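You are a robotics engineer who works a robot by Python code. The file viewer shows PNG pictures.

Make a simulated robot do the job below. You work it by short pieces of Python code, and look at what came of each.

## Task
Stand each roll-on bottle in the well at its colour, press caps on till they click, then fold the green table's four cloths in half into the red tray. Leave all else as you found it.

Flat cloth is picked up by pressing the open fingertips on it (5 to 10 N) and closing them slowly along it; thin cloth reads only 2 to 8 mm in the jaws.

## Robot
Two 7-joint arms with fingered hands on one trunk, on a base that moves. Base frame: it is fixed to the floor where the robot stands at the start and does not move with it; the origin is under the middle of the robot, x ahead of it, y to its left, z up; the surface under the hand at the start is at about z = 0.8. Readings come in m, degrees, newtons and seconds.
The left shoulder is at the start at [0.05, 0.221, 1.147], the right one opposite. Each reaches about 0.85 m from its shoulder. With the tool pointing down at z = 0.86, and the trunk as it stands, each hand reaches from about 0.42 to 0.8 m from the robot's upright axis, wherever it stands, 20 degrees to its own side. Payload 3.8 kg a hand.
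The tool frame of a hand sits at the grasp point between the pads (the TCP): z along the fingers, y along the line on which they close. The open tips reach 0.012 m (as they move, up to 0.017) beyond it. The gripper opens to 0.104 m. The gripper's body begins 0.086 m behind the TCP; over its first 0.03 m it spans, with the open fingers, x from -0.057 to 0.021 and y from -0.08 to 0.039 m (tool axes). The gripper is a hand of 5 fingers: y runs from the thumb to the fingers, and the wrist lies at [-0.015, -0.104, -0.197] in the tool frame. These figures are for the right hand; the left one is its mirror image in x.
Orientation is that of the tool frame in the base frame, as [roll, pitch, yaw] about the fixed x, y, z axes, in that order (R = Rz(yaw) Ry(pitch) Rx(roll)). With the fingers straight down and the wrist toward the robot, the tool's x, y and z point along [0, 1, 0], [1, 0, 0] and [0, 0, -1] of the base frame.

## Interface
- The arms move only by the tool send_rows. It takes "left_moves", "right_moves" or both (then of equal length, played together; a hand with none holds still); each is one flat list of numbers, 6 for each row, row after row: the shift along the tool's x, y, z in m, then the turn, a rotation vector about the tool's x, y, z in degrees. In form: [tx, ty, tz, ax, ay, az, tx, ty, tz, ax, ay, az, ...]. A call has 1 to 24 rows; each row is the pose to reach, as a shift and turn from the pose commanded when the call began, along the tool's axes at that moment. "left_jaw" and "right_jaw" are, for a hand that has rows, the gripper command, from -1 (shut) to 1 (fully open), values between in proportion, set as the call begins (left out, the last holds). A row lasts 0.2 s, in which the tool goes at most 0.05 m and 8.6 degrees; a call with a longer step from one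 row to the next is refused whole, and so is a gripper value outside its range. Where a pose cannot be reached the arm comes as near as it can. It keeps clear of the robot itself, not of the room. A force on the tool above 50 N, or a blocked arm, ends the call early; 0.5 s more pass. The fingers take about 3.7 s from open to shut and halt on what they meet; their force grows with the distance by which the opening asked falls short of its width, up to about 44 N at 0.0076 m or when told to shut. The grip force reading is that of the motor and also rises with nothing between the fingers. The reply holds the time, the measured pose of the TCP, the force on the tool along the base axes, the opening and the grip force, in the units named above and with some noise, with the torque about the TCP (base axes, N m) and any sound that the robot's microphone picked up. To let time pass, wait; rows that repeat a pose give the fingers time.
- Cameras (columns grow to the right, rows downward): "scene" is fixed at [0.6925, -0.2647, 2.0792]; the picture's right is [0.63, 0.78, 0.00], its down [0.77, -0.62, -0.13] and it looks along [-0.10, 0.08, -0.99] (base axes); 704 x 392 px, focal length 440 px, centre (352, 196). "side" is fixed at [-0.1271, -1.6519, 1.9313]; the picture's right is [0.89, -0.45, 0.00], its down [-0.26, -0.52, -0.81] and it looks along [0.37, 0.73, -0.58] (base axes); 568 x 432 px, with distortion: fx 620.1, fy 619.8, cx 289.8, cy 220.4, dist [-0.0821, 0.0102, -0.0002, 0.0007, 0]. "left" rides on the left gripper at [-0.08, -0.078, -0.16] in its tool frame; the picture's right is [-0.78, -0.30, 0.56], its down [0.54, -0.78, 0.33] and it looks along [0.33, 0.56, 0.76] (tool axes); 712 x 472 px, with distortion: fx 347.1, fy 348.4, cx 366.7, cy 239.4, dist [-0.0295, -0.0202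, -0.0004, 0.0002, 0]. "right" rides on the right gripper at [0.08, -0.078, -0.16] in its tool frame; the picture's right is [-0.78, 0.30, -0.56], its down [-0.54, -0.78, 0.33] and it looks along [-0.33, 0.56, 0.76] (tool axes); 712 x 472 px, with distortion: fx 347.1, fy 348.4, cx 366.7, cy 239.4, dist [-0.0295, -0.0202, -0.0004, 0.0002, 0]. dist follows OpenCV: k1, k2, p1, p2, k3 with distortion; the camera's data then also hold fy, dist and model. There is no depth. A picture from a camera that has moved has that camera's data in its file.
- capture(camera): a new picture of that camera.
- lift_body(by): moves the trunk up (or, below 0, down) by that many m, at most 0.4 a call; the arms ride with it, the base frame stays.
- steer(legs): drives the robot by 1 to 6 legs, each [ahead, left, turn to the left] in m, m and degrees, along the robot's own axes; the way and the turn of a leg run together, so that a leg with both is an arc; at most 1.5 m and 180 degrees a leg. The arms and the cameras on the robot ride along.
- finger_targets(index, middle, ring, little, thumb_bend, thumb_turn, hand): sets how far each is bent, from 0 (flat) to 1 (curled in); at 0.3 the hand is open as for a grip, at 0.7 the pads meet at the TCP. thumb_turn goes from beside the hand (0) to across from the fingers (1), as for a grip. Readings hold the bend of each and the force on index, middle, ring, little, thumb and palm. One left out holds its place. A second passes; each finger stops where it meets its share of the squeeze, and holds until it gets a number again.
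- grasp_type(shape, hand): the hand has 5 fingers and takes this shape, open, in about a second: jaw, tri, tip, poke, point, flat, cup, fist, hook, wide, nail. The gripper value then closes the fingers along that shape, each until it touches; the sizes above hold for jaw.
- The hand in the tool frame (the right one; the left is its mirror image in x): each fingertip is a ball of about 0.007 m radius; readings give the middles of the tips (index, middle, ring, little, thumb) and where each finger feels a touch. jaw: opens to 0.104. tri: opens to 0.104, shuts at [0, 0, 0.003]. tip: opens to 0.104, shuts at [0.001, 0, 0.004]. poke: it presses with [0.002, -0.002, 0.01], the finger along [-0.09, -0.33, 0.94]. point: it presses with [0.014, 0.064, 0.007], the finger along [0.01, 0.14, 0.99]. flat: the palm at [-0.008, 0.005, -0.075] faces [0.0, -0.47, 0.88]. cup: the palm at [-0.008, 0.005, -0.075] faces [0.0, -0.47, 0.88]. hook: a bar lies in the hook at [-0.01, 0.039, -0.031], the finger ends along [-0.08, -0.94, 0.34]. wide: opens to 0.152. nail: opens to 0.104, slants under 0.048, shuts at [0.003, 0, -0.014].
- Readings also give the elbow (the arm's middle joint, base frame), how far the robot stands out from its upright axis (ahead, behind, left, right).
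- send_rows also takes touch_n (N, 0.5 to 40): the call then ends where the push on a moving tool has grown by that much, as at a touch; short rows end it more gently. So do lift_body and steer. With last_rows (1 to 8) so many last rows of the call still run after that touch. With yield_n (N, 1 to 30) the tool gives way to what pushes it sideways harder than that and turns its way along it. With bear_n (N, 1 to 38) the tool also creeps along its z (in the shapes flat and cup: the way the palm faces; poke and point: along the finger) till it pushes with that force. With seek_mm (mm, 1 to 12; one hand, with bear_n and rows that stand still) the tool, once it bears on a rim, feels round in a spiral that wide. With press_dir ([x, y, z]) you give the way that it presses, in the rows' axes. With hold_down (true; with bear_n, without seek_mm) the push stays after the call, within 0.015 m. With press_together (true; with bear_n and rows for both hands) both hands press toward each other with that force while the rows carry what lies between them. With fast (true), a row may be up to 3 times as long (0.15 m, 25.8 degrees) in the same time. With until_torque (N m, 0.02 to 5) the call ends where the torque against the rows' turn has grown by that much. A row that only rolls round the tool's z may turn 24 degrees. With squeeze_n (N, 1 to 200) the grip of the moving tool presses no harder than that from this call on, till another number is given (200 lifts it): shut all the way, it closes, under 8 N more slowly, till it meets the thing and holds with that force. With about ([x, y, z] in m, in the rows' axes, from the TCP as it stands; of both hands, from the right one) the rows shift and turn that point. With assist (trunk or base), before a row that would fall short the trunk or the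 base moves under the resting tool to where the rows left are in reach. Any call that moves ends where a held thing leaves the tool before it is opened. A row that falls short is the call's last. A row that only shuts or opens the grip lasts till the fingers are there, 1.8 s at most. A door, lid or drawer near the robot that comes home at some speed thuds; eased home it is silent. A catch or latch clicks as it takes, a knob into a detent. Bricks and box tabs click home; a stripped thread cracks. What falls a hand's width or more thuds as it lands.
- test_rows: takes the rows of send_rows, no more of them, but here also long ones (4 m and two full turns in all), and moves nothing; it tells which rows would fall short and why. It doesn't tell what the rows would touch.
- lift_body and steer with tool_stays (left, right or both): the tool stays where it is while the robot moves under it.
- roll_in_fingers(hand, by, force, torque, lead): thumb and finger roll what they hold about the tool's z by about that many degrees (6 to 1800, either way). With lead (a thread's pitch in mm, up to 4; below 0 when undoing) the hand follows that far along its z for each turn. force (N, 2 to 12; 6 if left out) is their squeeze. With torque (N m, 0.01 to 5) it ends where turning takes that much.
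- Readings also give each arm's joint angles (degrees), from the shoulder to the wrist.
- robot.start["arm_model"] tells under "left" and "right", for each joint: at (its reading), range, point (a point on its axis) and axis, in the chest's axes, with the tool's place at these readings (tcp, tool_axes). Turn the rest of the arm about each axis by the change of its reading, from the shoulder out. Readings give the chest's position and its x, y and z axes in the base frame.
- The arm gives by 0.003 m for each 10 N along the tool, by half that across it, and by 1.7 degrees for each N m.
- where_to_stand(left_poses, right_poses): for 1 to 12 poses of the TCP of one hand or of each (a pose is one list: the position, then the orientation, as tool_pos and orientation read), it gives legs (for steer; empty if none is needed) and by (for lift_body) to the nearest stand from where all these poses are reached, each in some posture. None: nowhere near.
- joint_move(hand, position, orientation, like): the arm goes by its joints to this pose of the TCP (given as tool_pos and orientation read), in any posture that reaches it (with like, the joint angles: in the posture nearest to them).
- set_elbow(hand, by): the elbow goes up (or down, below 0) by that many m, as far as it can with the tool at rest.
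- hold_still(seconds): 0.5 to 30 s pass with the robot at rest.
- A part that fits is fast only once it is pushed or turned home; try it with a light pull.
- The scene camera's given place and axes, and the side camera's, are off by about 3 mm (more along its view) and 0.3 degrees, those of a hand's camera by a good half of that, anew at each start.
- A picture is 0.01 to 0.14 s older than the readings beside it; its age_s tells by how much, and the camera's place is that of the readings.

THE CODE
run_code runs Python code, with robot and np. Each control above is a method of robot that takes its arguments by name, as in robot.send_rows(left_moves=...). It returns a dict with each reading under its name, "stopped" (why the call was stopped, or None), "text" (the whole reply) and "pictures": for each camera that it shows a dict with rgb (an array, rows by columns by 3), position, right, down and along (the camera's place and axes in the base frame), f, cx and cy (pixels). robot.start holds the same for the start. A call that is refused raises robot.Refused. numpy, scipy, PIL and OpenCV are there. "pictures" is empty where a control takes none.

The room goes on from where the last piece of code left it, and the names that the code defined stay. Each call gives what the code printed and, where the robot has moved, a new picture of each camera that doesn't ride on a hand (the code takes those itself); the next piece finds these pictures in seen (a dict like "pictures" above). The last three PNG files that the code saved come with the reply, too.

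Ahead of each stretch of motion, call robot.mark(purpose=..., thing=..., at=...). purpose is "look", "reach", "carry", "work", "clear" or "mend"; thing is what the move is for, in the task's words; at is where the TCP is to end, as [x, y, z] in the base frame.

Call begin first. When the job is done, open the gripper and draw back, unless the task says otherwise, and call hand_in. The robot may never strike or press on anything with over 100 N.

Request:
begin()

```text
The code runs in /workdir/runs/start0.
time: 0.0
left_tool_pos: [0.485, 0.0759, 0.9719]
left_orientation: [-179.8, -0.4, 90.5]
left_force: [0.0, 0.0, 0.0]
left_torque: [0.0, 0.0, 0.0]
left_finger_gap: 0.1037
left_gripper_force: 0.0
left_shape: jaw
left_bend: [0.3, 0.3, 0.3, 0.3, 0.3, 0.97]
left_finger forces: [0.0, 0.0, 0.1, 0.0, 0.0, 0.0]
left_fingertips: [[-0.006, 0.0587, 0.0039], [0.0114, 0.0582, 0.0038], [0.0279, 0.0598, 0.0003], [0.0425, 0.0573, -0.019], [0.0009, -0.0599, 0.0019]]
left_joint angles: [74.5, 38.7, -61.8, 121.3, 44.1, -98.7, 67.4]
left_elbow: [0.28, 0.383, 1.062]
right_tool_pos: [0.4323, -0.3148, 1.0129]
right_orientation: [-179.5, 0.1, 89.9]
right_force: [0.0, 0.0, 0.0]
right_torque: [0.0, 0.0, 0.0]
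right_finger_gap: 0.1037
right_gripper_force: 0.0
right_shape: jaw
right_bend: [0.3, 0.3, 0.3, 0.3, 0.3, 0.97]
right_finger forces: [0.0, 0.0, 0.0, 0.0, 0.0, 0.0]
right_fingertips: [[0.0063, 0.0567, 0.003], [-0.0108, 0.0593, 0.0041], [-0.0286, 0.0587, -0.0001], [-0.0423, 0.0573, -0.0193], [-0.0004, -0.0594, 0.0021]]
right_joint angles: [23.0, 116.2, -11.1, 132.5, 86.1, -48.6, 46.5]
right_elbow: [0.0458, -0.4859, 1.274]
trunk travel left (down, up): [-0.225, 0.231]
robot x, y, heading: [0.0005, 0.0024, 0.0]
stands out: [0.56, 0.32, 0.45, 0.56]
chest position: [0.011, -0.0002, 1.1526]
chest axes: [[0.99, 0.0, -0.1409], [0.0, 1.0, 0.0001], [0.1409, 0.0, 0.99]]
at 0 s; pictures: scene, side
```

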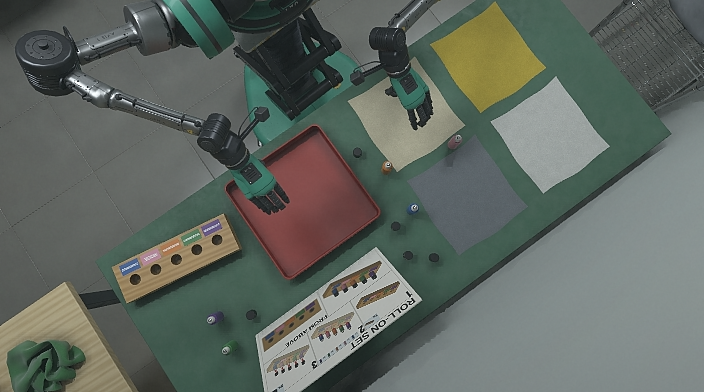

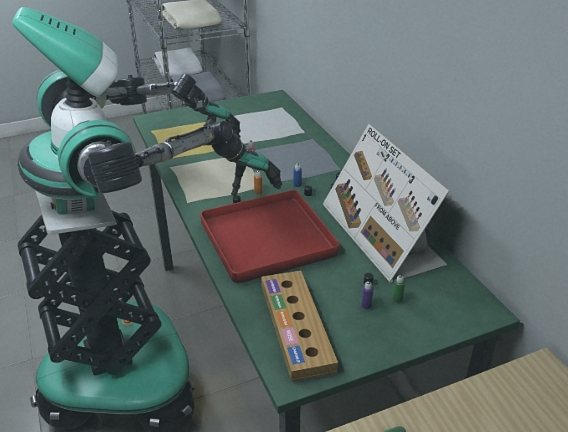

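```python
import numpy as np, cv2
from PIL import Image
print(robot.start.keys())
for k,v in robot.start['pictures'].items():
    print(k,{a:b for a,b in v.items() if a!='rgb'})
def up(rgb,box,s,name):
    x0,y0,x1,y1=box
    im=Image.fromarray(rgb[y0:y1,x0:x1]).resize(((x1-x0)*s,(y1-y0)*s),Image.BICUBIC); im.save(name)
P=robot.start['pictures']
up(P['scene']['rgb'],(90,100,480,392),3,'a.png')
up(P['side']['rgb'],(150,90,480,400),3,'b.png')
L=robot.capture(camera='left'); R=robot.capture(camera='right')
print(L.keys())
print(robot.start['arm_model'])
```

```text
dict_keys(['stopped', 'text', 'time', 'left_tool_pos', 'left_orientation', 'left_force', 'left_torque', 'left_finger_gap', 'left_gripper_force', 'left_shape', 'left_bend', 'left_finger forces', 'left_fingertips', 'left_joint angles', 'left_elbow', 'right_tool_pos', 'right_orientation', 'right_force', 'right_torque', 'right_finger_gap', 'right_gripper_force', 'right_shape', 'right_bend', 'right_finger forces', 'right_fingertips', 'right_joint angles', 'right_elbow', 'trunk travel left (down, up)', 'robot x, y, heading', 'stands out', 'chest position', 'chest axes', 'pictures', 'arm_model'])
scene {'position': array([ 0.6925, -0.2647,  2.0792]), 'right': array([0.6282, 0.778 , 0.    ]), 'down': array([ 0.7714, -0.6229, -0.13  ]), 'along': array([-0.1012,  0.0817, -0.9915]), 'f': 439.8, 'cx': 352.0, 'cy': 196.0, 'age_s': 0.103}
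right {'position': array([ 0.3558, -0.2333,  1.1731]), 'right': array([ 0.2998, -0.7752,  0.556 ]), 'down': array([-0.7813, -0.534 , -0.3232]), 'along': array([ 0.5475, -0.3375, -0.7657]), 'f': 347.1, 'cx': 366.7, 'cy': 239.4, 'fy': 348.4, 'dist': array([-0.0295, -0.0202, -0.0004,  0.0002,  0.    ]), 'model': 'radial', 'age_s': 0.082}
left {'position': array([ 0.409 , -0.0053,  1.1322]), 'right': array([-0.2929, -0.7749, -0.5601]), 'down': array([-0.7823,  0.531 , -0.3256]), 'along': array([ 0.5497,  0.3428, -0.7618]), 'f': 347.1, 'cx': 366.7, 'cy': 239.4, 'fy': 348.4, 'dist': array([-0.0295, -0.0202, -0.0004,  0.0002,  0.    ]), 'model': 'radial', 'age_s': 0.093}
side {'position': array([-0.1271, -1.6519,  1.9313]), 'right': array([ 0.8937, -0.4488,  0.    ]), 'down': array([-0.2602, -0.5182, -0.8147]), 'along': array([ 0.3656,  0.7281, -0.5799]), 'f': 620.1, 'cx': 289.8, 'cy': 220.4, 'fy': 619.8, 'dist': array([-0.0821,  0.0102, -0.0002,  0.0007,  0.    ]), 'model': 'radial', 'age_s': 0.077}
dict_keys(['stopped', 'text', 'taken', 'pictures'])
{'left': {'at': [74.45, 38.65, -61.83, 121.33, 44.09, -98.72, 67.39], 'range': [[-66.0, 170.0], [-23.0, 147.0], [-147.0, 147.0], [2.0, 144.0], [-164.0, 164.0], [-115.0, 115.0], [-172.0, 172.0]], 'point': [[0.0397, 0.1521, 0.0002], [0.0397, 0.2212, 0.0002], [0.1056, 0.2759, -0.0181], [0.2789, 0.3832, -0.0518], [0.3258, 0.2926, -0.0134], [0.3637, 0.089, 0.0694], [0.4026, 0.0895, 0.0305]], 'axis': [[0.0, -1.0, 0.0001], [0.2678, 0.0, 0.9635], [-0.7524, -0.6246, 0.2092], [0.0479, -0.3687, -0.9283], [-0.17, 0.9128, -0.3713], [-0.6504, -0.387, -0.6536], [-0.706, -0.0096, 0.7082]], 'slides': [False, False, False, False, False, False, False], 'tcp': [0.4945, 0.076, -0.1116], 'tool_axes': [[-0.0087, 1.0, 0.0049], [0.9904, 0.008, 0.1377], [0.1376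, 0.006, -0.9905]]}, 'right': {'at': [23.02, 116.24, -11.13, 132.47, 86.09, -48.64, 46.52], 'range': [[-66.0, 170.0], [-23.0, 147.0], [-147.0, 147.0], [2.0, 144.0], [-164.0, 164.0], [-115.0, 115.0], [-172.0, 172.0]], 'point': [[0.0397, -0.152, 0.0002], [0.0397, -0.221, 0.0002], [0.0246, -0.2996, 0.0359], [0.0179, -0.4855, 0.1257], [0.1209, -0.4498, 0.1276], [0.3067, -0.3288, 0.1033], [0.3453, -0.329, 0.0642]], 'axis': [[0.0, -1.0, 0.0001], [-0.9203, 0.0, -0.3913], [-0.173, -0.8969, 0.407], [-0.1667, 0.4339, 0.8854], [0.8329, 0.5426, -0.1091], [0.5151, -0.688, 0.5112], [0.7022, -0.0032, -0.712]], 'slides': [False, False, False, False, False, False, False], 'tcp': [0.4363, -0.3145, -0.0784], 'tool_axes': [[0.0022, 1.0, -0.0024], [0.9912, -0.0018, 0.1323], [0.1323, -0.0027, -0.9912]]}}
at 0 s; pictures: a.png, b.png
```

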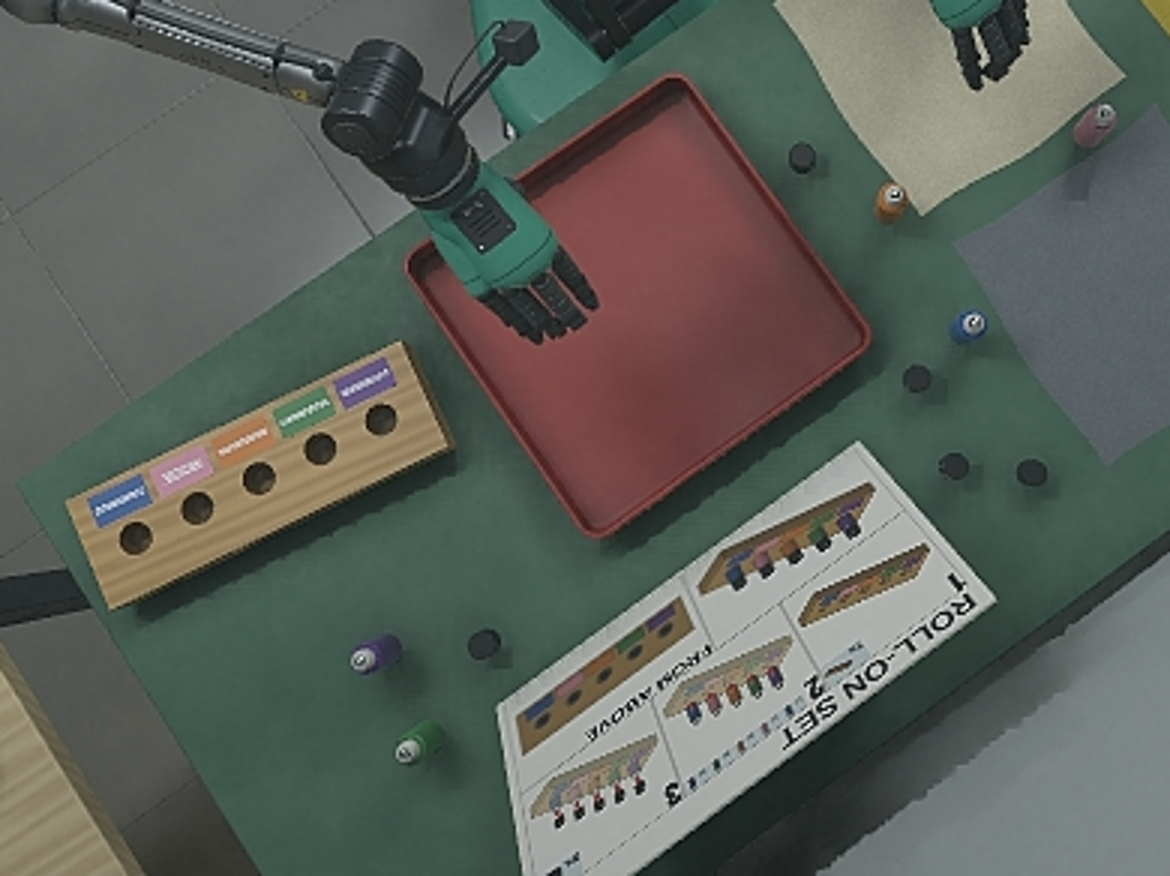

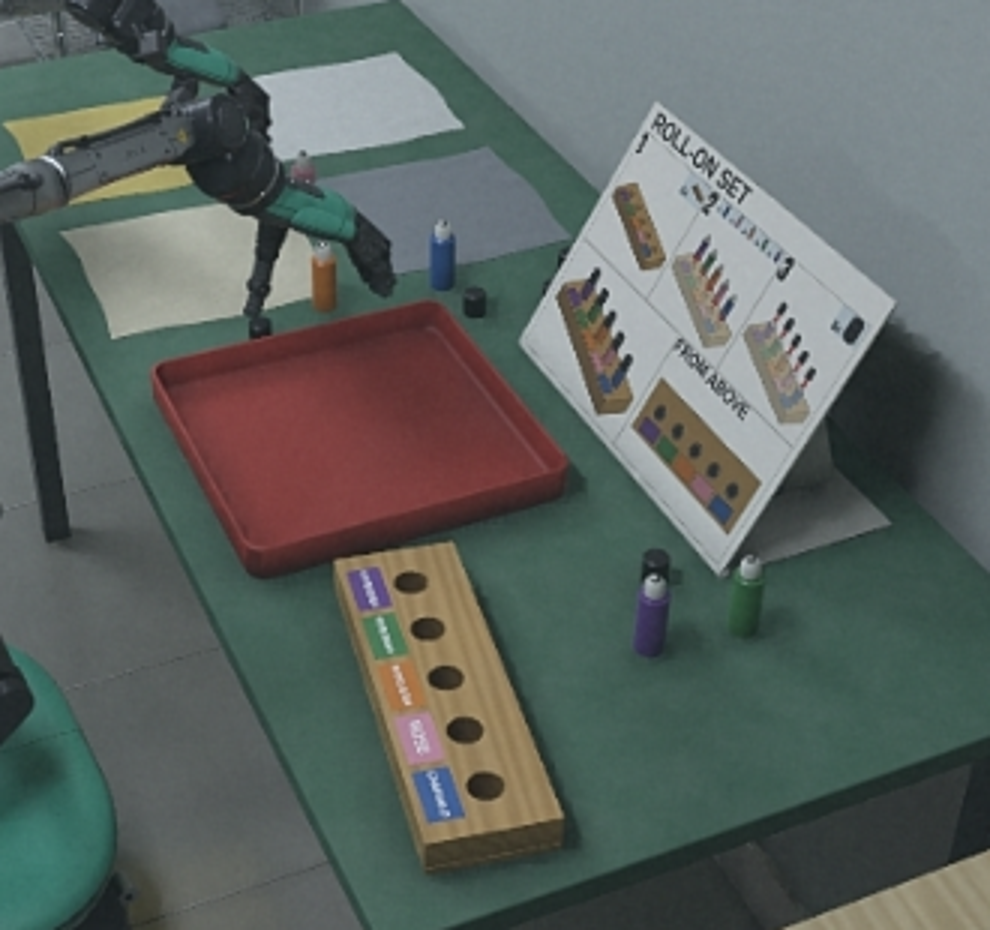

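```python
Lp=L['pictures']['left']; Rp=R['pictures']['right']
up(Lp['rgb'],(0,0,712,472),2,'a.png'); up(Rp['rgb'],(0,0,712,472),2,'b.png')
up(P['scene']['rgb'],(320,0,704,290),3,'c.png')
```

```text
at 0 s; pictures: a.png, b.png, c.png
```

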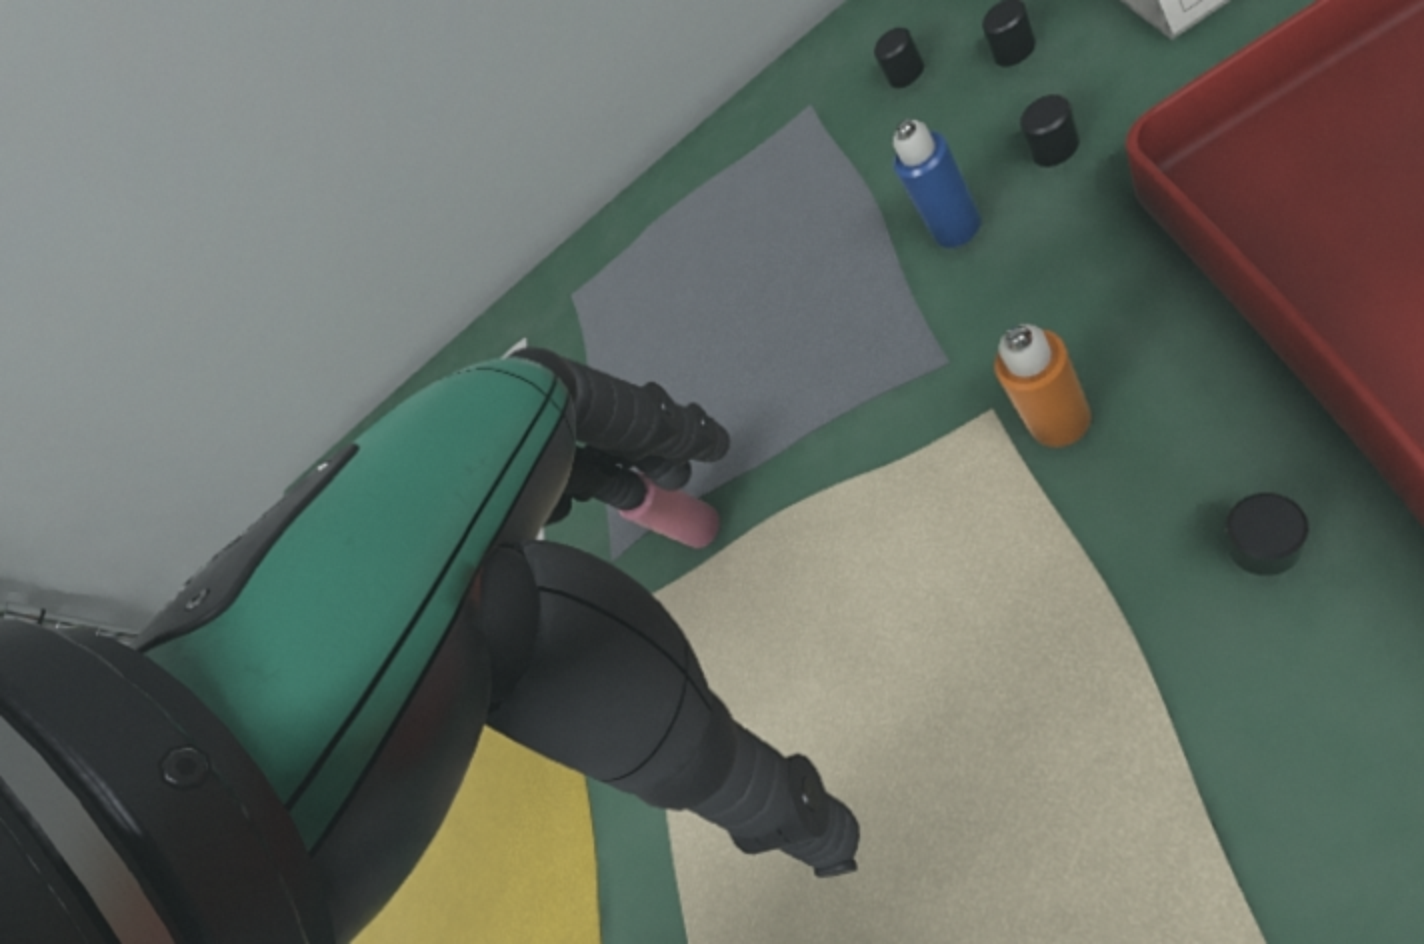

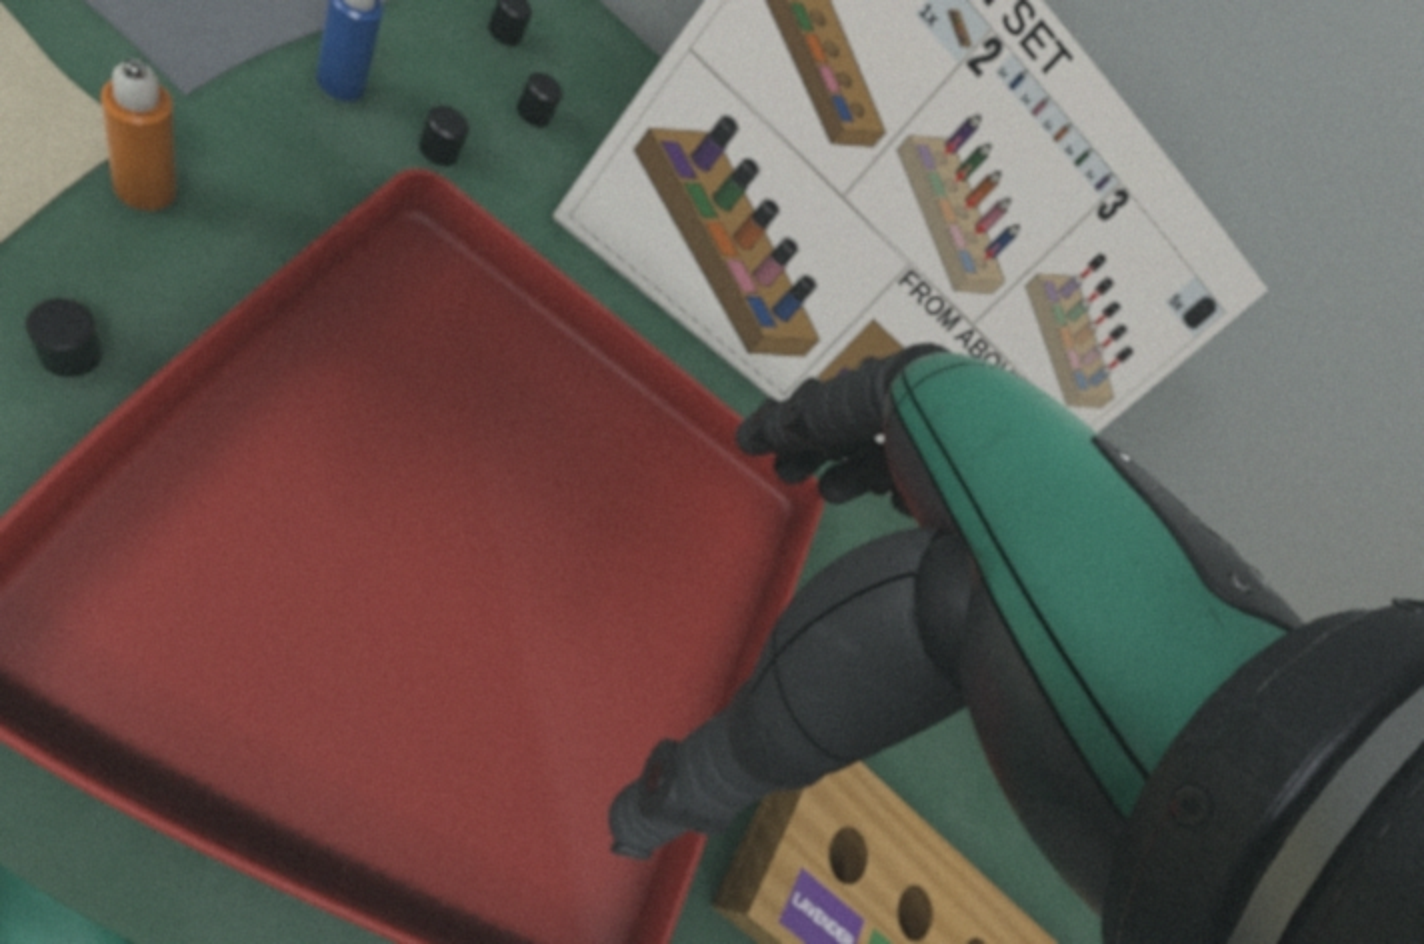

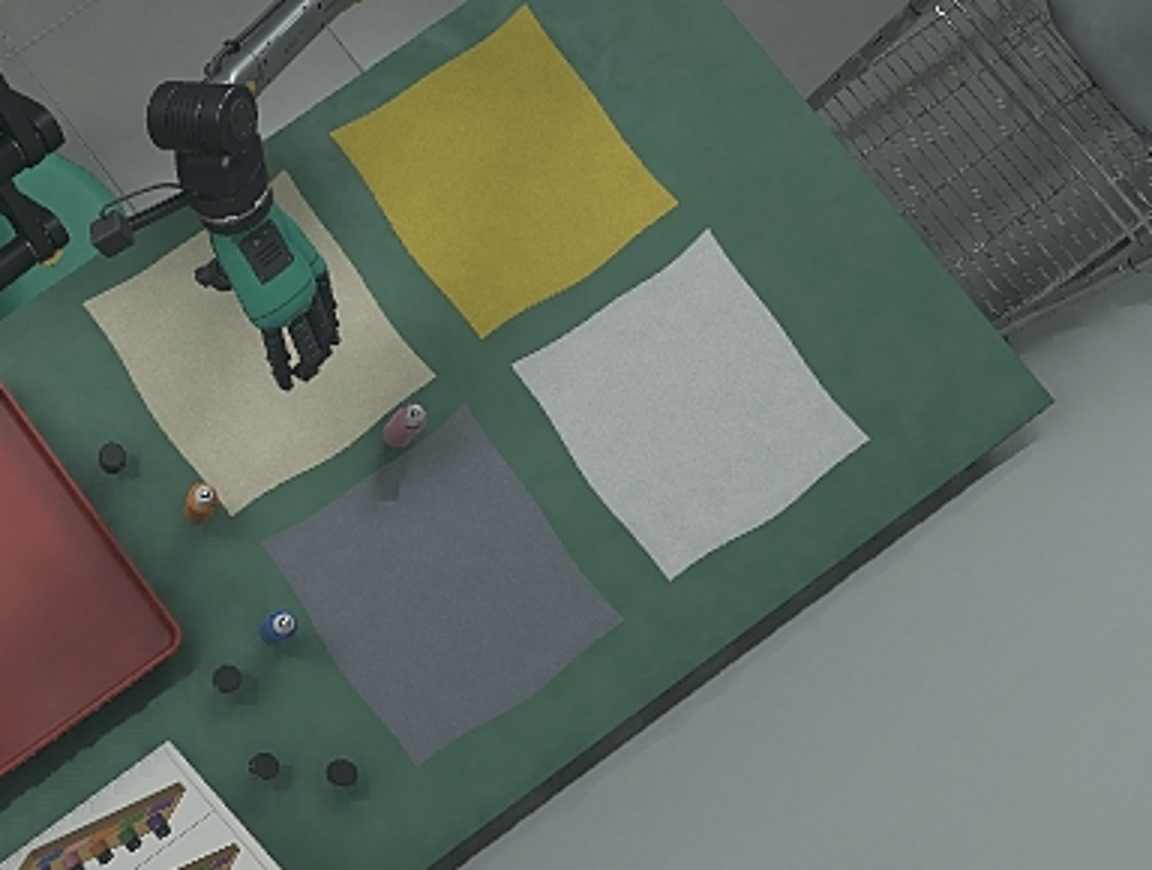

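```python
from scipy.spatial.transform import Rotation as Rot
np.set_printoptions(precision=4,suppress=True,linewidth=150)
def camK(c):
    return np.array([[c['f'],0,c['cx']],[0,c.get('fy',c['f']),c['cy']],[0,0,1.]]), np.array(c.get('dist',np.zeros(5)),float)
def camR(c):
    M=np.array([c['right'],c['down'],c['along']],float)
    U,S,Vt=np.linalg.svd(M); return U@Vt
def ray(c,u,v):
    K,D=camK(c)
    p=cv2.undistortPointsIter(np.array([[[u,v]]],float),K,D,None,None,(3,50,1e-9))[0,0]
    d=camR(c).T@np.array([p[0],p[1],1.]); return np.array(c['position'],float), d/np.linalg.norm(d)
def onz(c,u,v,z):
    o,d=ray(c,u,v); return o+d*(z-o[2])/d[2]
def proj(c,X):
    K,D=camK(c); X=np.atleast_2d(np.array(X,float))
    Y=(X-np.array(c['position']))@camR(c).T
    return cv2.projectPoints(Y,np.zeros(3),np.zeros(3),K,D)[0][:,0,:]
def tri(obs):
    A=np.zeros((3,3));b=np.zeros(3);rs=[]
    for c,u,v in obs:
        o,d=ray(c,u,v);M=np.eye(3)-np.outer(d,d);A+=M;b+=M@o;rs.append((o,M))
    X=np.linalg.solve(A,b); return X,[round(float(np.linalg.norm(M@(X-o)))*1000,1) for o,M in rs]
def cap(name,n=6):
    cs=[robot.capture(camera=name)['pictures'][name] for i in range(n)]
    c=dict(cs[-1]); c['rgb']=np.mean([x['rgb'].astype(float) for x in cs],0).round().astype(np.uint8)
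    for k in ('position','right','down','along'): c[k]=np.mean([x[k] for x in cs],0)
    return c
def zoom(c,box,s,name=None,grid=10,gain=1.0,pts=None):
    x0,y0,x1,y1=[int(b) for b in box]
    H,W=c['rgb'].shape[:2]; x0=max(x0,0);y0=max(y0,0);x1=min(x1,W);y1=min(y1,H)
    a=c['rgb'][y0:y1,x0:x1].astype(float)
    a=(255*(a/255)**(1/gain)).clip(0,255).astype(np.uint8)
    im=cv2.resize(a,None,fx=s,fy=s,interpolation=cv2.INTER_CUBIC)
    if grid:
        for x in range((x0//grid+1)*grid,x1,grid):
            X=int((x-x0+.5)*s); cv2.line(im,(X,0),(X,8),(255,255,0),1); cv2.putText(im,str(x),(X-12,20),0,.35,(255,255,0),1)
        for y in range((y0//grid+1)*grid,y1,grid):
            Y=int((y-y0+.5)*s); cv2.line(im,(0,Y),(8,Y),(255,255,0),1); cv2.putText(im,str(y),(10,Y+4),0,.35,(255,255,0),1)
    if pts is not None:
        for p in pts: cv2.circle(im,(int(round((p[0]-x0+.5)*s)),int(round((p[1]-y0+.5)*s))),1,(255,0,255),-1)
    if name: Image.fromarray(im).save(name)
    return im
S0=cap('scene',10);D0=cap('side',10);L0=cap('left',6);R0=cap('right',6)
print(np.abs(S0['rgb'].astype(int)-P['scene']['rgb']).mean())
zoom(S0,(100,200,280,380),6,'a.png',gain=1.3);zoom(D0,(250,255,420,390),7,'b.png',gain=1.3);zoom(S0,(340,125,480,275),7,'c.png',gain=1.3)
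```

```text
0.5877903718305504
at 0 s; pictures: a.png, b.png, c.png
```

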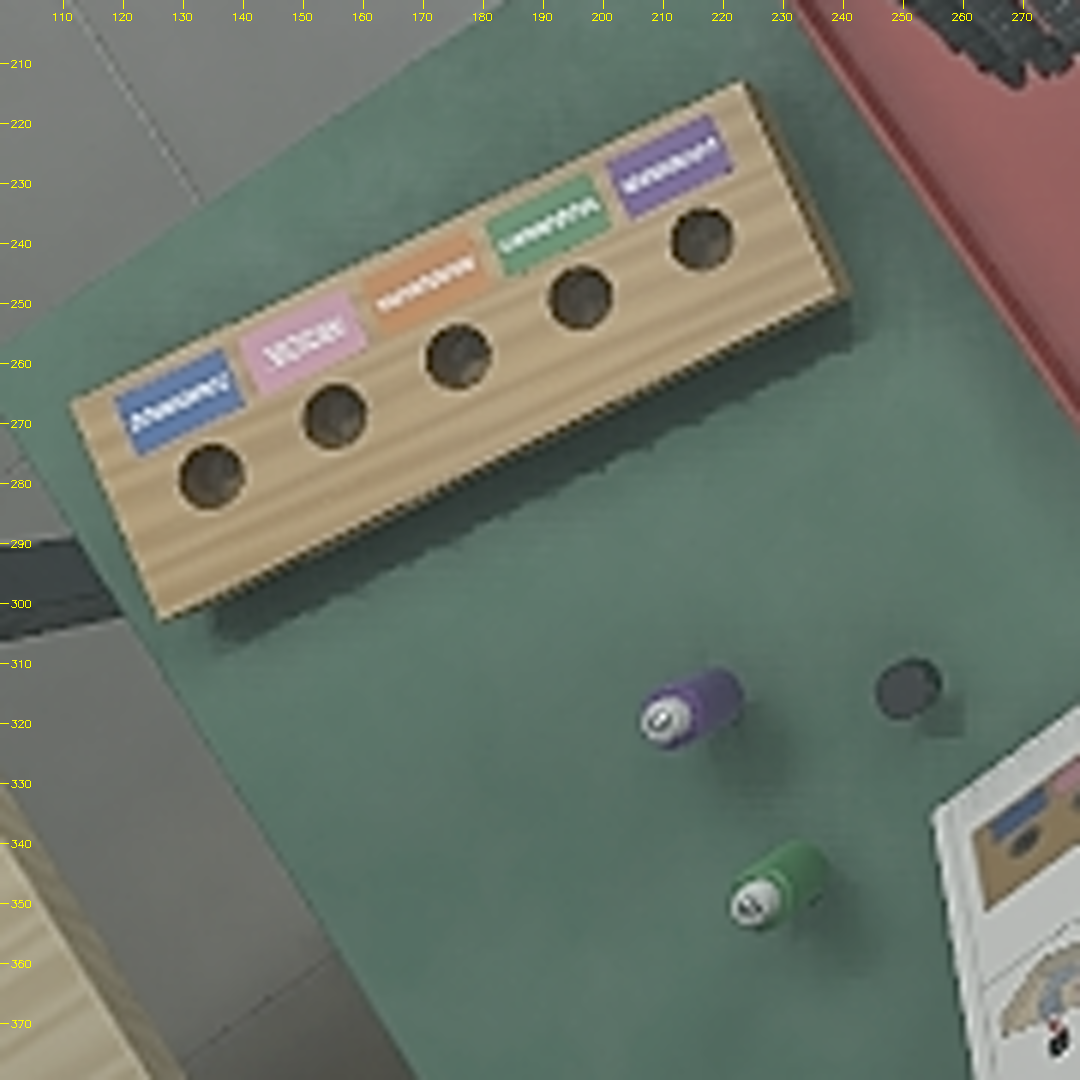

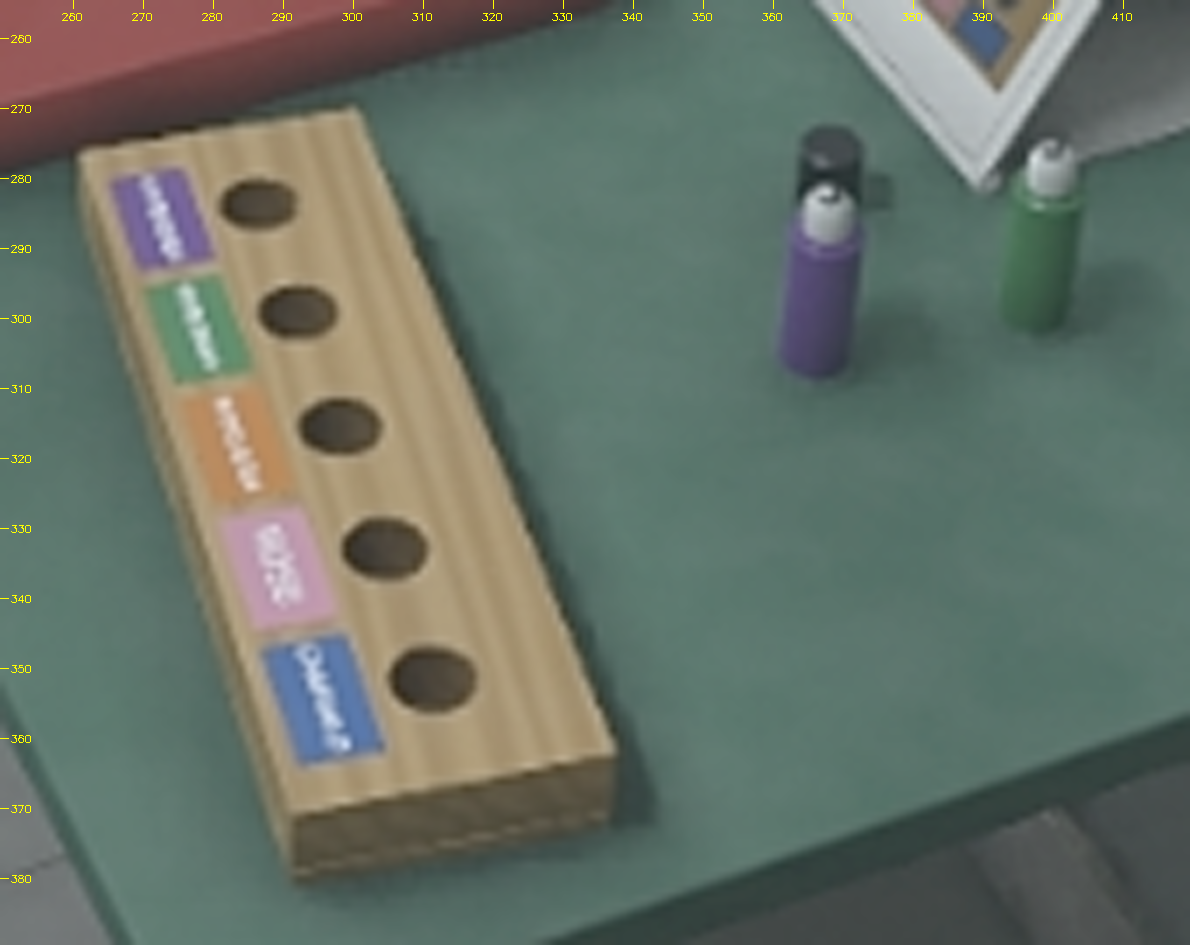

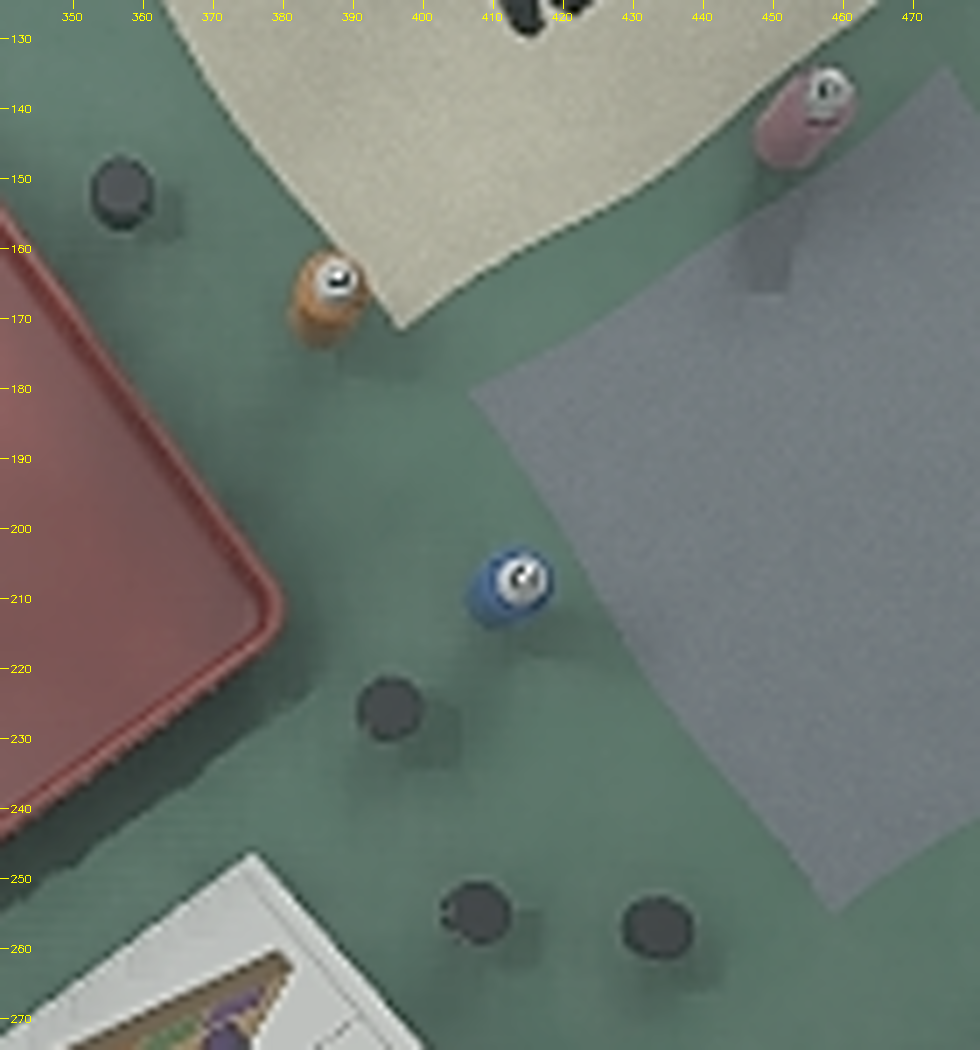

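```python
def zp(x0,y0,s): return lambda X,Y:(x0+(X+.5)/s-.5,y0+(Y+.5)/s-.5)
a=zp(100,200,6); b=zp(250,255,7); c=zp(340,125,7); h=zp(0,0,2)
ws=[(702,238),(580.5,297),(458,356),(335,416),(211.5,476)]
wd=[(258,203),(298,311),(340,426),(385,548),(432,679)]
for i in range(5): print('well',i,*tri([(S0,*a(*ws[i])),(D0,*b(*wd[i]))]))
print('w0 3',*tri([(S0,*a(*ws[0])),(D0,*b(*wd[0])),(R0,*h(848,855))]))
print('w1 3',*tri([(S0,*a(*ws[1])),(D0,*b(*wd[1])),(R0,*h(915,912))]))
for n,p,q in [('c1',(745,81),(78,151)),('c2',(838,292),(357,106)),('c3',(160,620),(616,750)),('c4',(70,402),(290,815))]:
    print(n,*tri([(S0,*a(*p)),(D0,*b(*q))]))
print('purple',*tri([(S0,*a(660,721)),(D0,*b(829,194))]))
print('green',*tri([(S0,*a(751,906)),(D0,*b(1053,150))]))
print('cap5',*tri([(S0,*a(904,691)),(D0,*b(831,147))]))
print('orange',*tri([(S0,*c(338,276)),(L0,*h(1018,337)),(R0,*h(134,70))]))
print('blue',*tri([(S0,*c(523,578)),(L0,*h(906,130))]))
print('cap1',*tri([(S0,*c(122,186)),(L0,*h(1268,522)),(R0,*h(61,322))]))
print('cap2',*tri([(S0,*c(392,709)),(L0,*h(1047,114)),(R0,*h(445,122))]))
print('cap3',*tri([(S0,*c(480,913)),(L0,*h(1005,16)),(R0,*h(541,87))]))
print('cap4',*tri([(S0,*c(662,928)),(L0,*h(894,43)),(R0,*h(512,7))]))
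print('cream corner',*tri([(S0,*c(401,330)),(L0,*h(992,409))]))
print('grey corner',*tri([(S0,*c(468,393)),(L0,*h(948,361)),(R0,*h(188,92))]))
print('grey corner2',*tri([(S0,*c(836,914)),(L0,*h(811,105))]))
zoom(D0,(150,100,350,220),6,'a.png',gain=1.3)
zoom(L0,(420,0,680,300),4,'b.png',gain=1.3)
zoom(R0,(0,0,300,200),4,'c.png',gain=1.3)
```

```text
well 0 [ 0.4229 -0.5355  0.8393] [0.5, 0.5]
well 1 [ 0.4093 -0.596   0.8393] [0.5, 0.5]
well 2 [ 0.3955 -0.6565  0.8392] [0.6, 0.6]
well 3 [ 0.3819 -0.717   0.8391] [0.5, 0.5]
well 4 [ 0.368  -0.7776  0.8386] [0.3, 0.3]
w0 3 [ 0.4232 -0.5344  0.8376] [1.6, 0.9, 1.4]
w1 3 [ 0.4097 -0.595   0.8375] [1.6, 0.9, 1.4]
c1 [ 0.3755 -0.4757  0.8376] [0.0, 0.0]
c2 [ 0.483  -0.5012  0.839 ] [0.6, 0.6]
c3 [ 0.4068 -0.8333  0.8396] [0.4, 0.4]
c4 [ 0.2989 -0.8091  0.8386] [0.2, 0.2]
purple [ 0.591  -0.6677  0.8809] [0.6, 0.6]
green [ 0.6793 -0.6839  0.8802] [0.5, 0.5]
cap5 [ 0.6461 -0.5909  0.8236] [0.4, 0.4]
orange [ 0.5661 -0.0318  0.8781] [3.3, 5.2, 4.0]
blue [ 0.7023 -0.0494  0.883 ] [3.7, 3.7]
cap1 [ 0.4741 -0.067   0.8223] [3.4, 3.6, 2.4]
cap2 [ 0.711  -0.1169  0.8199] [2.0, 4.9, 3.2]
cap3 [ 0.7969 -0.1418  0.8196] [1.9, 5.4, 3.8]
cap4 [ 0.8481 -0.0887  0.8187] [1.6, 6.0, 4.7]
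cream corner [ 0.5901 -0.0083  0.8032] [3.1, 3.1]
grey corner [ 0.6303 -0.0049  0.7977] [3.1, 5.4, 4.1]
grey corner2 [ 0.8901 -0.0246  0.8002] [2.8, 2.8]
at 0 s; pictures: a.png, b.png, c.png
```

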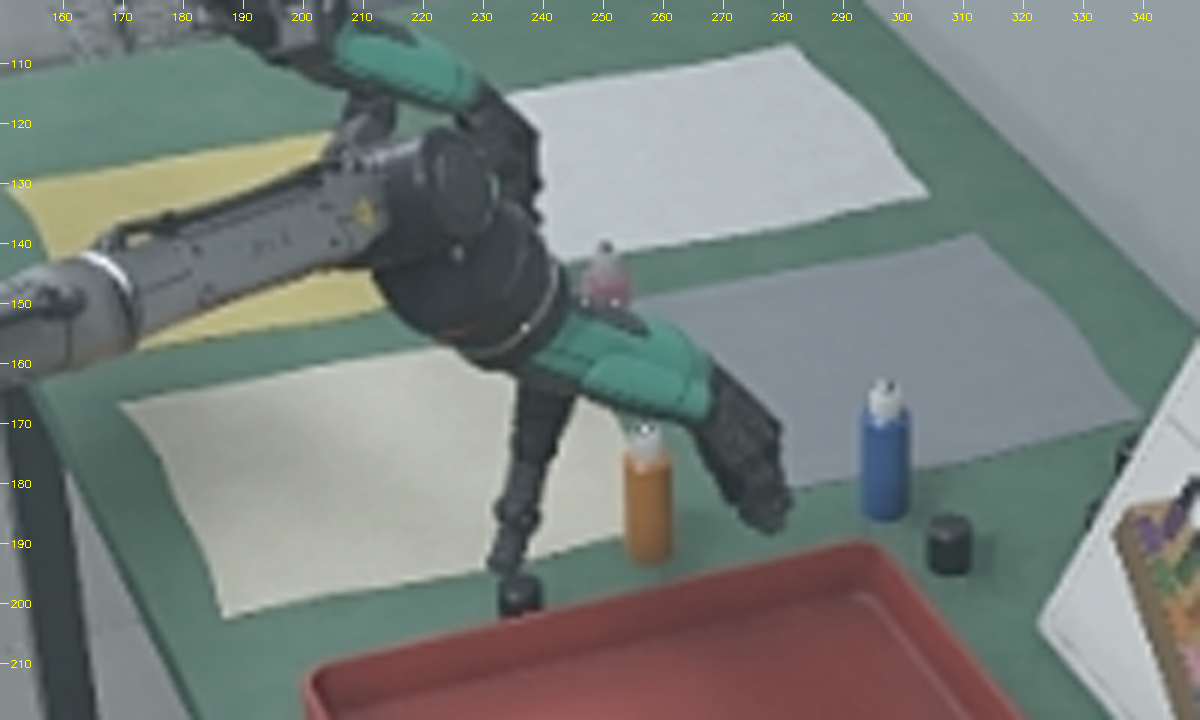

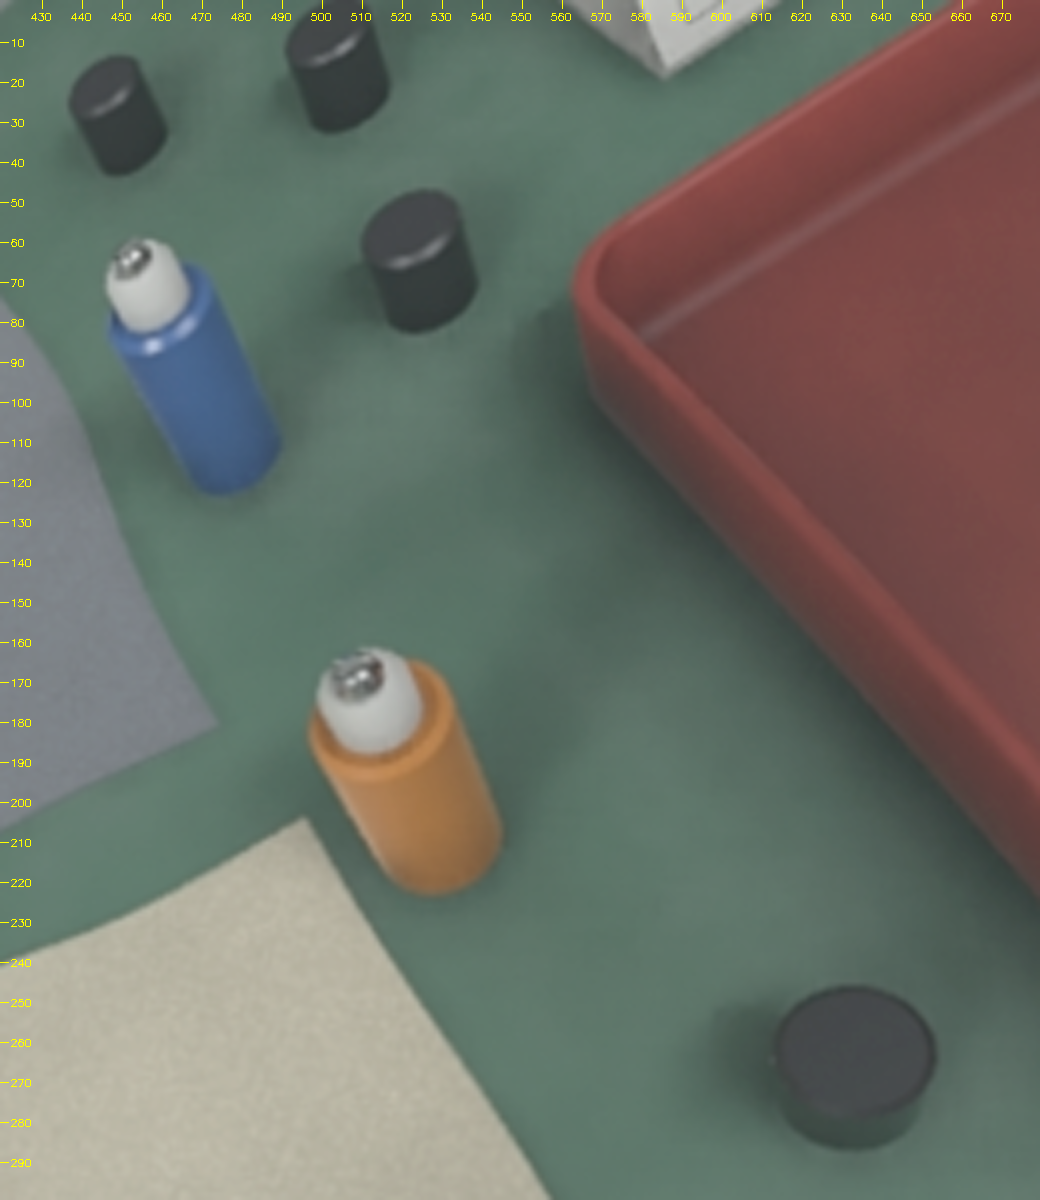

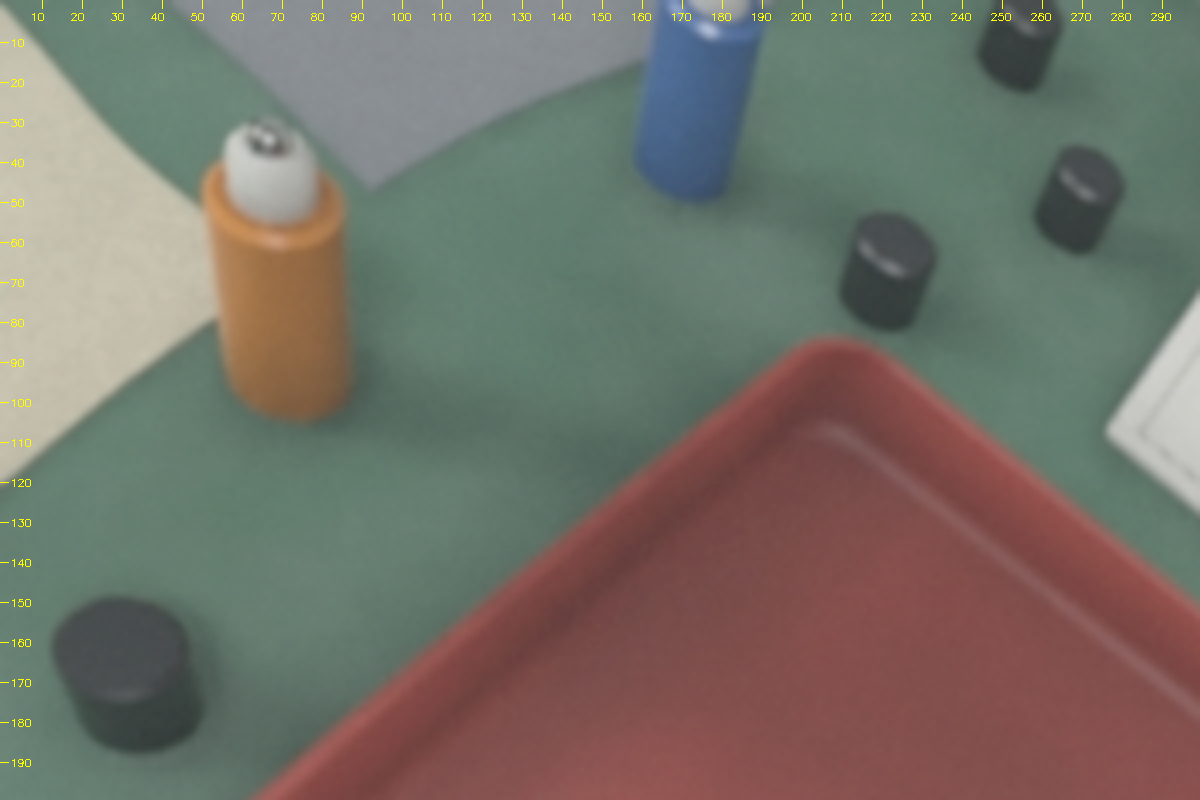

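```python
def ortho(c,xr,yr,z,res=0.002,name=None,gain=1.2,step=0.1,pts=None):
    xs=np.arange(xr[1],xr[0],-res); ys=np.arange(yr[1],yr[0],-res)
    Yg,Xg=np.meshgrid(ys,xs)
    Pw=np.stack([Xg.ravel(),Yg.ravel(),np.full(Xg.size,z)],1)
    K,D=camK(c); Y=(Pw-np.array(c['position']))@camR(c).T
    xn=Y[:,0]/Y[:,2]; yn=Y[:,1]/Y[:,2]; r2=xn**2+yn**2
    rad=1+D[0]*r2+D[1]*r2**2+D[4]*r2**3
    xd=xn*rad+2*D[2]*xn*yn+D[3]*(r2+2*xn**2); yd=yn*rad+D[2]*(r2+2*yn**2)+2*D[3]*xn*yn
    u=K[0,0]*xd+K[0,2]; v=K[1,1]*yd+K[1,2]; bad=(Y[:,2]<=0)|(r2>2.2); u[bad]=-9
    im=cv2.remap(c['rgb'],u.reshape(Xg.shape).astype(np.float32),v.reshape(Xg.shape).astype(np.float32),cv2.INTER_CUBIC)
    im=(255*(im/255.)**(1/gain)).astype(np.uint8)
    if step:
        ov=im.copy()
        for x in np.arange(np.ceil(xr[0]/step)*step,xr[1],step):
            r=int(round((xr[1]-x)/res)); cv2.line(ov,(0,r),(im.shape[1],r),(255,255,0),1); cv2.putText(im,'%.2f'%x,(2,r-2),0,.4,(255,255,0),1);cv2.putText(ov,'%.2f'%x,(2,r-2),0,.4,(255,255,0),1)
        for y in np.arange(np.ceil(yr[0]/step)*step,yr[1],step):
            q=int(round((yr[1]-y)/res)); cv2.line(ov,(q,0),(q,im.shape[0]),(255,255,0),1); cv2.putText(im,'%.2f'%y,(q+2,12),0,.4,(255,255,0),1);cv2.putText(ov,'%.2f'%y,(q+2,12),0,.4,(255,255,0),1)
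        im=(0.75*im+0.25*ov).astype(np.uint8)
    if pts is not None:
        for p in pts: cv2.circle(im,(int(round((yr[1]-p[1])/res)),int(round((xr[1]-p[0])/res))),3,(255,0,255),1)
    if name: Image.fromarray(im).save(name)
    return im
ortho(S0,(-0.3,1.1),(-1.3,0.9),0.8,0.0015,'a.png')
ortho(D0,(-0.4,1.2),(-1.3,1.3),0.0,0.002,'b.png')
zoom(D0,(0,0,568,432),2,'c.png',grid=20,gain=1.3)
d=zp(150,100,6)
print('pink',*tri([(S0,*c(827,90)),(D0,*d(606,248))]))
print('blue',*tri([(S0,*c(523,578)),(D0,*d(887,387))]))
print('orange',*tri([(S0,*c(338,276)),(D0,*d(647,428))]))
print('cap2',*tri([(S0,*c(392,709)),(D0,*d(950,527))]))
print('cap1',*tri([(S0,*c(122,186)),(D0,*d(520,586))]))
print('card bl',*tri([(S0,*c(252,853)),(D0,*d(1038,625))]))
print('card br',*tri([(S0,*a(932,815)),(D0,*b(980,190))]))
print('card tl',*tri([(S0,422,300.5),(D0,368.5,123.5)]))
print('cream',*tri([(S0,348,100),(D0,*d(222,618))]))
print('cream',*tri([(S0,415,57),(D0,*d(120,404))]))
print('white',*tri([(S0,609.5,146),(D0,*d(795,42))]))
print('white',*tri([(S0,543,193),(D0,*d(929,195))]))
print('grey',*tri([(S0,527.5,206),(D0,*d(975,234))]))
print('table corner side', onz(S0,97,261,0.8),onz(S0,671.5,133,0.8), onz(D0,522,322,0.8), onz(D0,280,404,.8))
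print('side table',onz(D0,550,348,0.8),onz(S0,67,282,0.8),*tri([(S0,67,282),(D0,330,431)]))
```

```text
pink [0.6284 0.167  0.8817] [1.1, 1.1]
blue [ 0.7026 -0.0534  0.8814] [1.4, 1.4]
orange [ 0.5645 -0.0333  0.8813] [1.7, 1.7]
cap2 [ 0.7098 -0.1188  0.8237] [0.5, 0.5]
cap1 [ 0.4722 -0.0678  0.825 ] [1.3, 1.3]
card bl [ 0.7202 -0.1995  0.8036] [1.4, 1.4]
card br [ 0.6987 -0.6201  0.8034] [0.4, 0.4]
card tl [ 0.8729 -0.2071  1.0628] [0.8, 0.8]
cream [0.3278 0.0145 0.7986] [1.4, 1.4]
cream [0.349  0.2606 0.7991] [0.0, 0.0]
white [0.9287 0.5293 0.8014] [2.5, 2.5]
white [0.9083 0.283  0.7982] [0.7, 0.7]
grey [0.9088 0.2215 0.7983] [1.3, 1.3]
table corner side [ 0.2477 -0.8488  0.8   ] [1.0143 0.7032 0.8   ] [ 0.919  -0.9058  0.8   ] [ 0.2491 -0.8538  0.8   ]
side table [ 0.9167 -1.007   0.8   ] [ 0.2429 -0.9494  0.8   ] [ 0.2779 -0.9584  0.8178] [34.2, 34.2]
at 0 s; pictures: a.png, b.png, c.png
```

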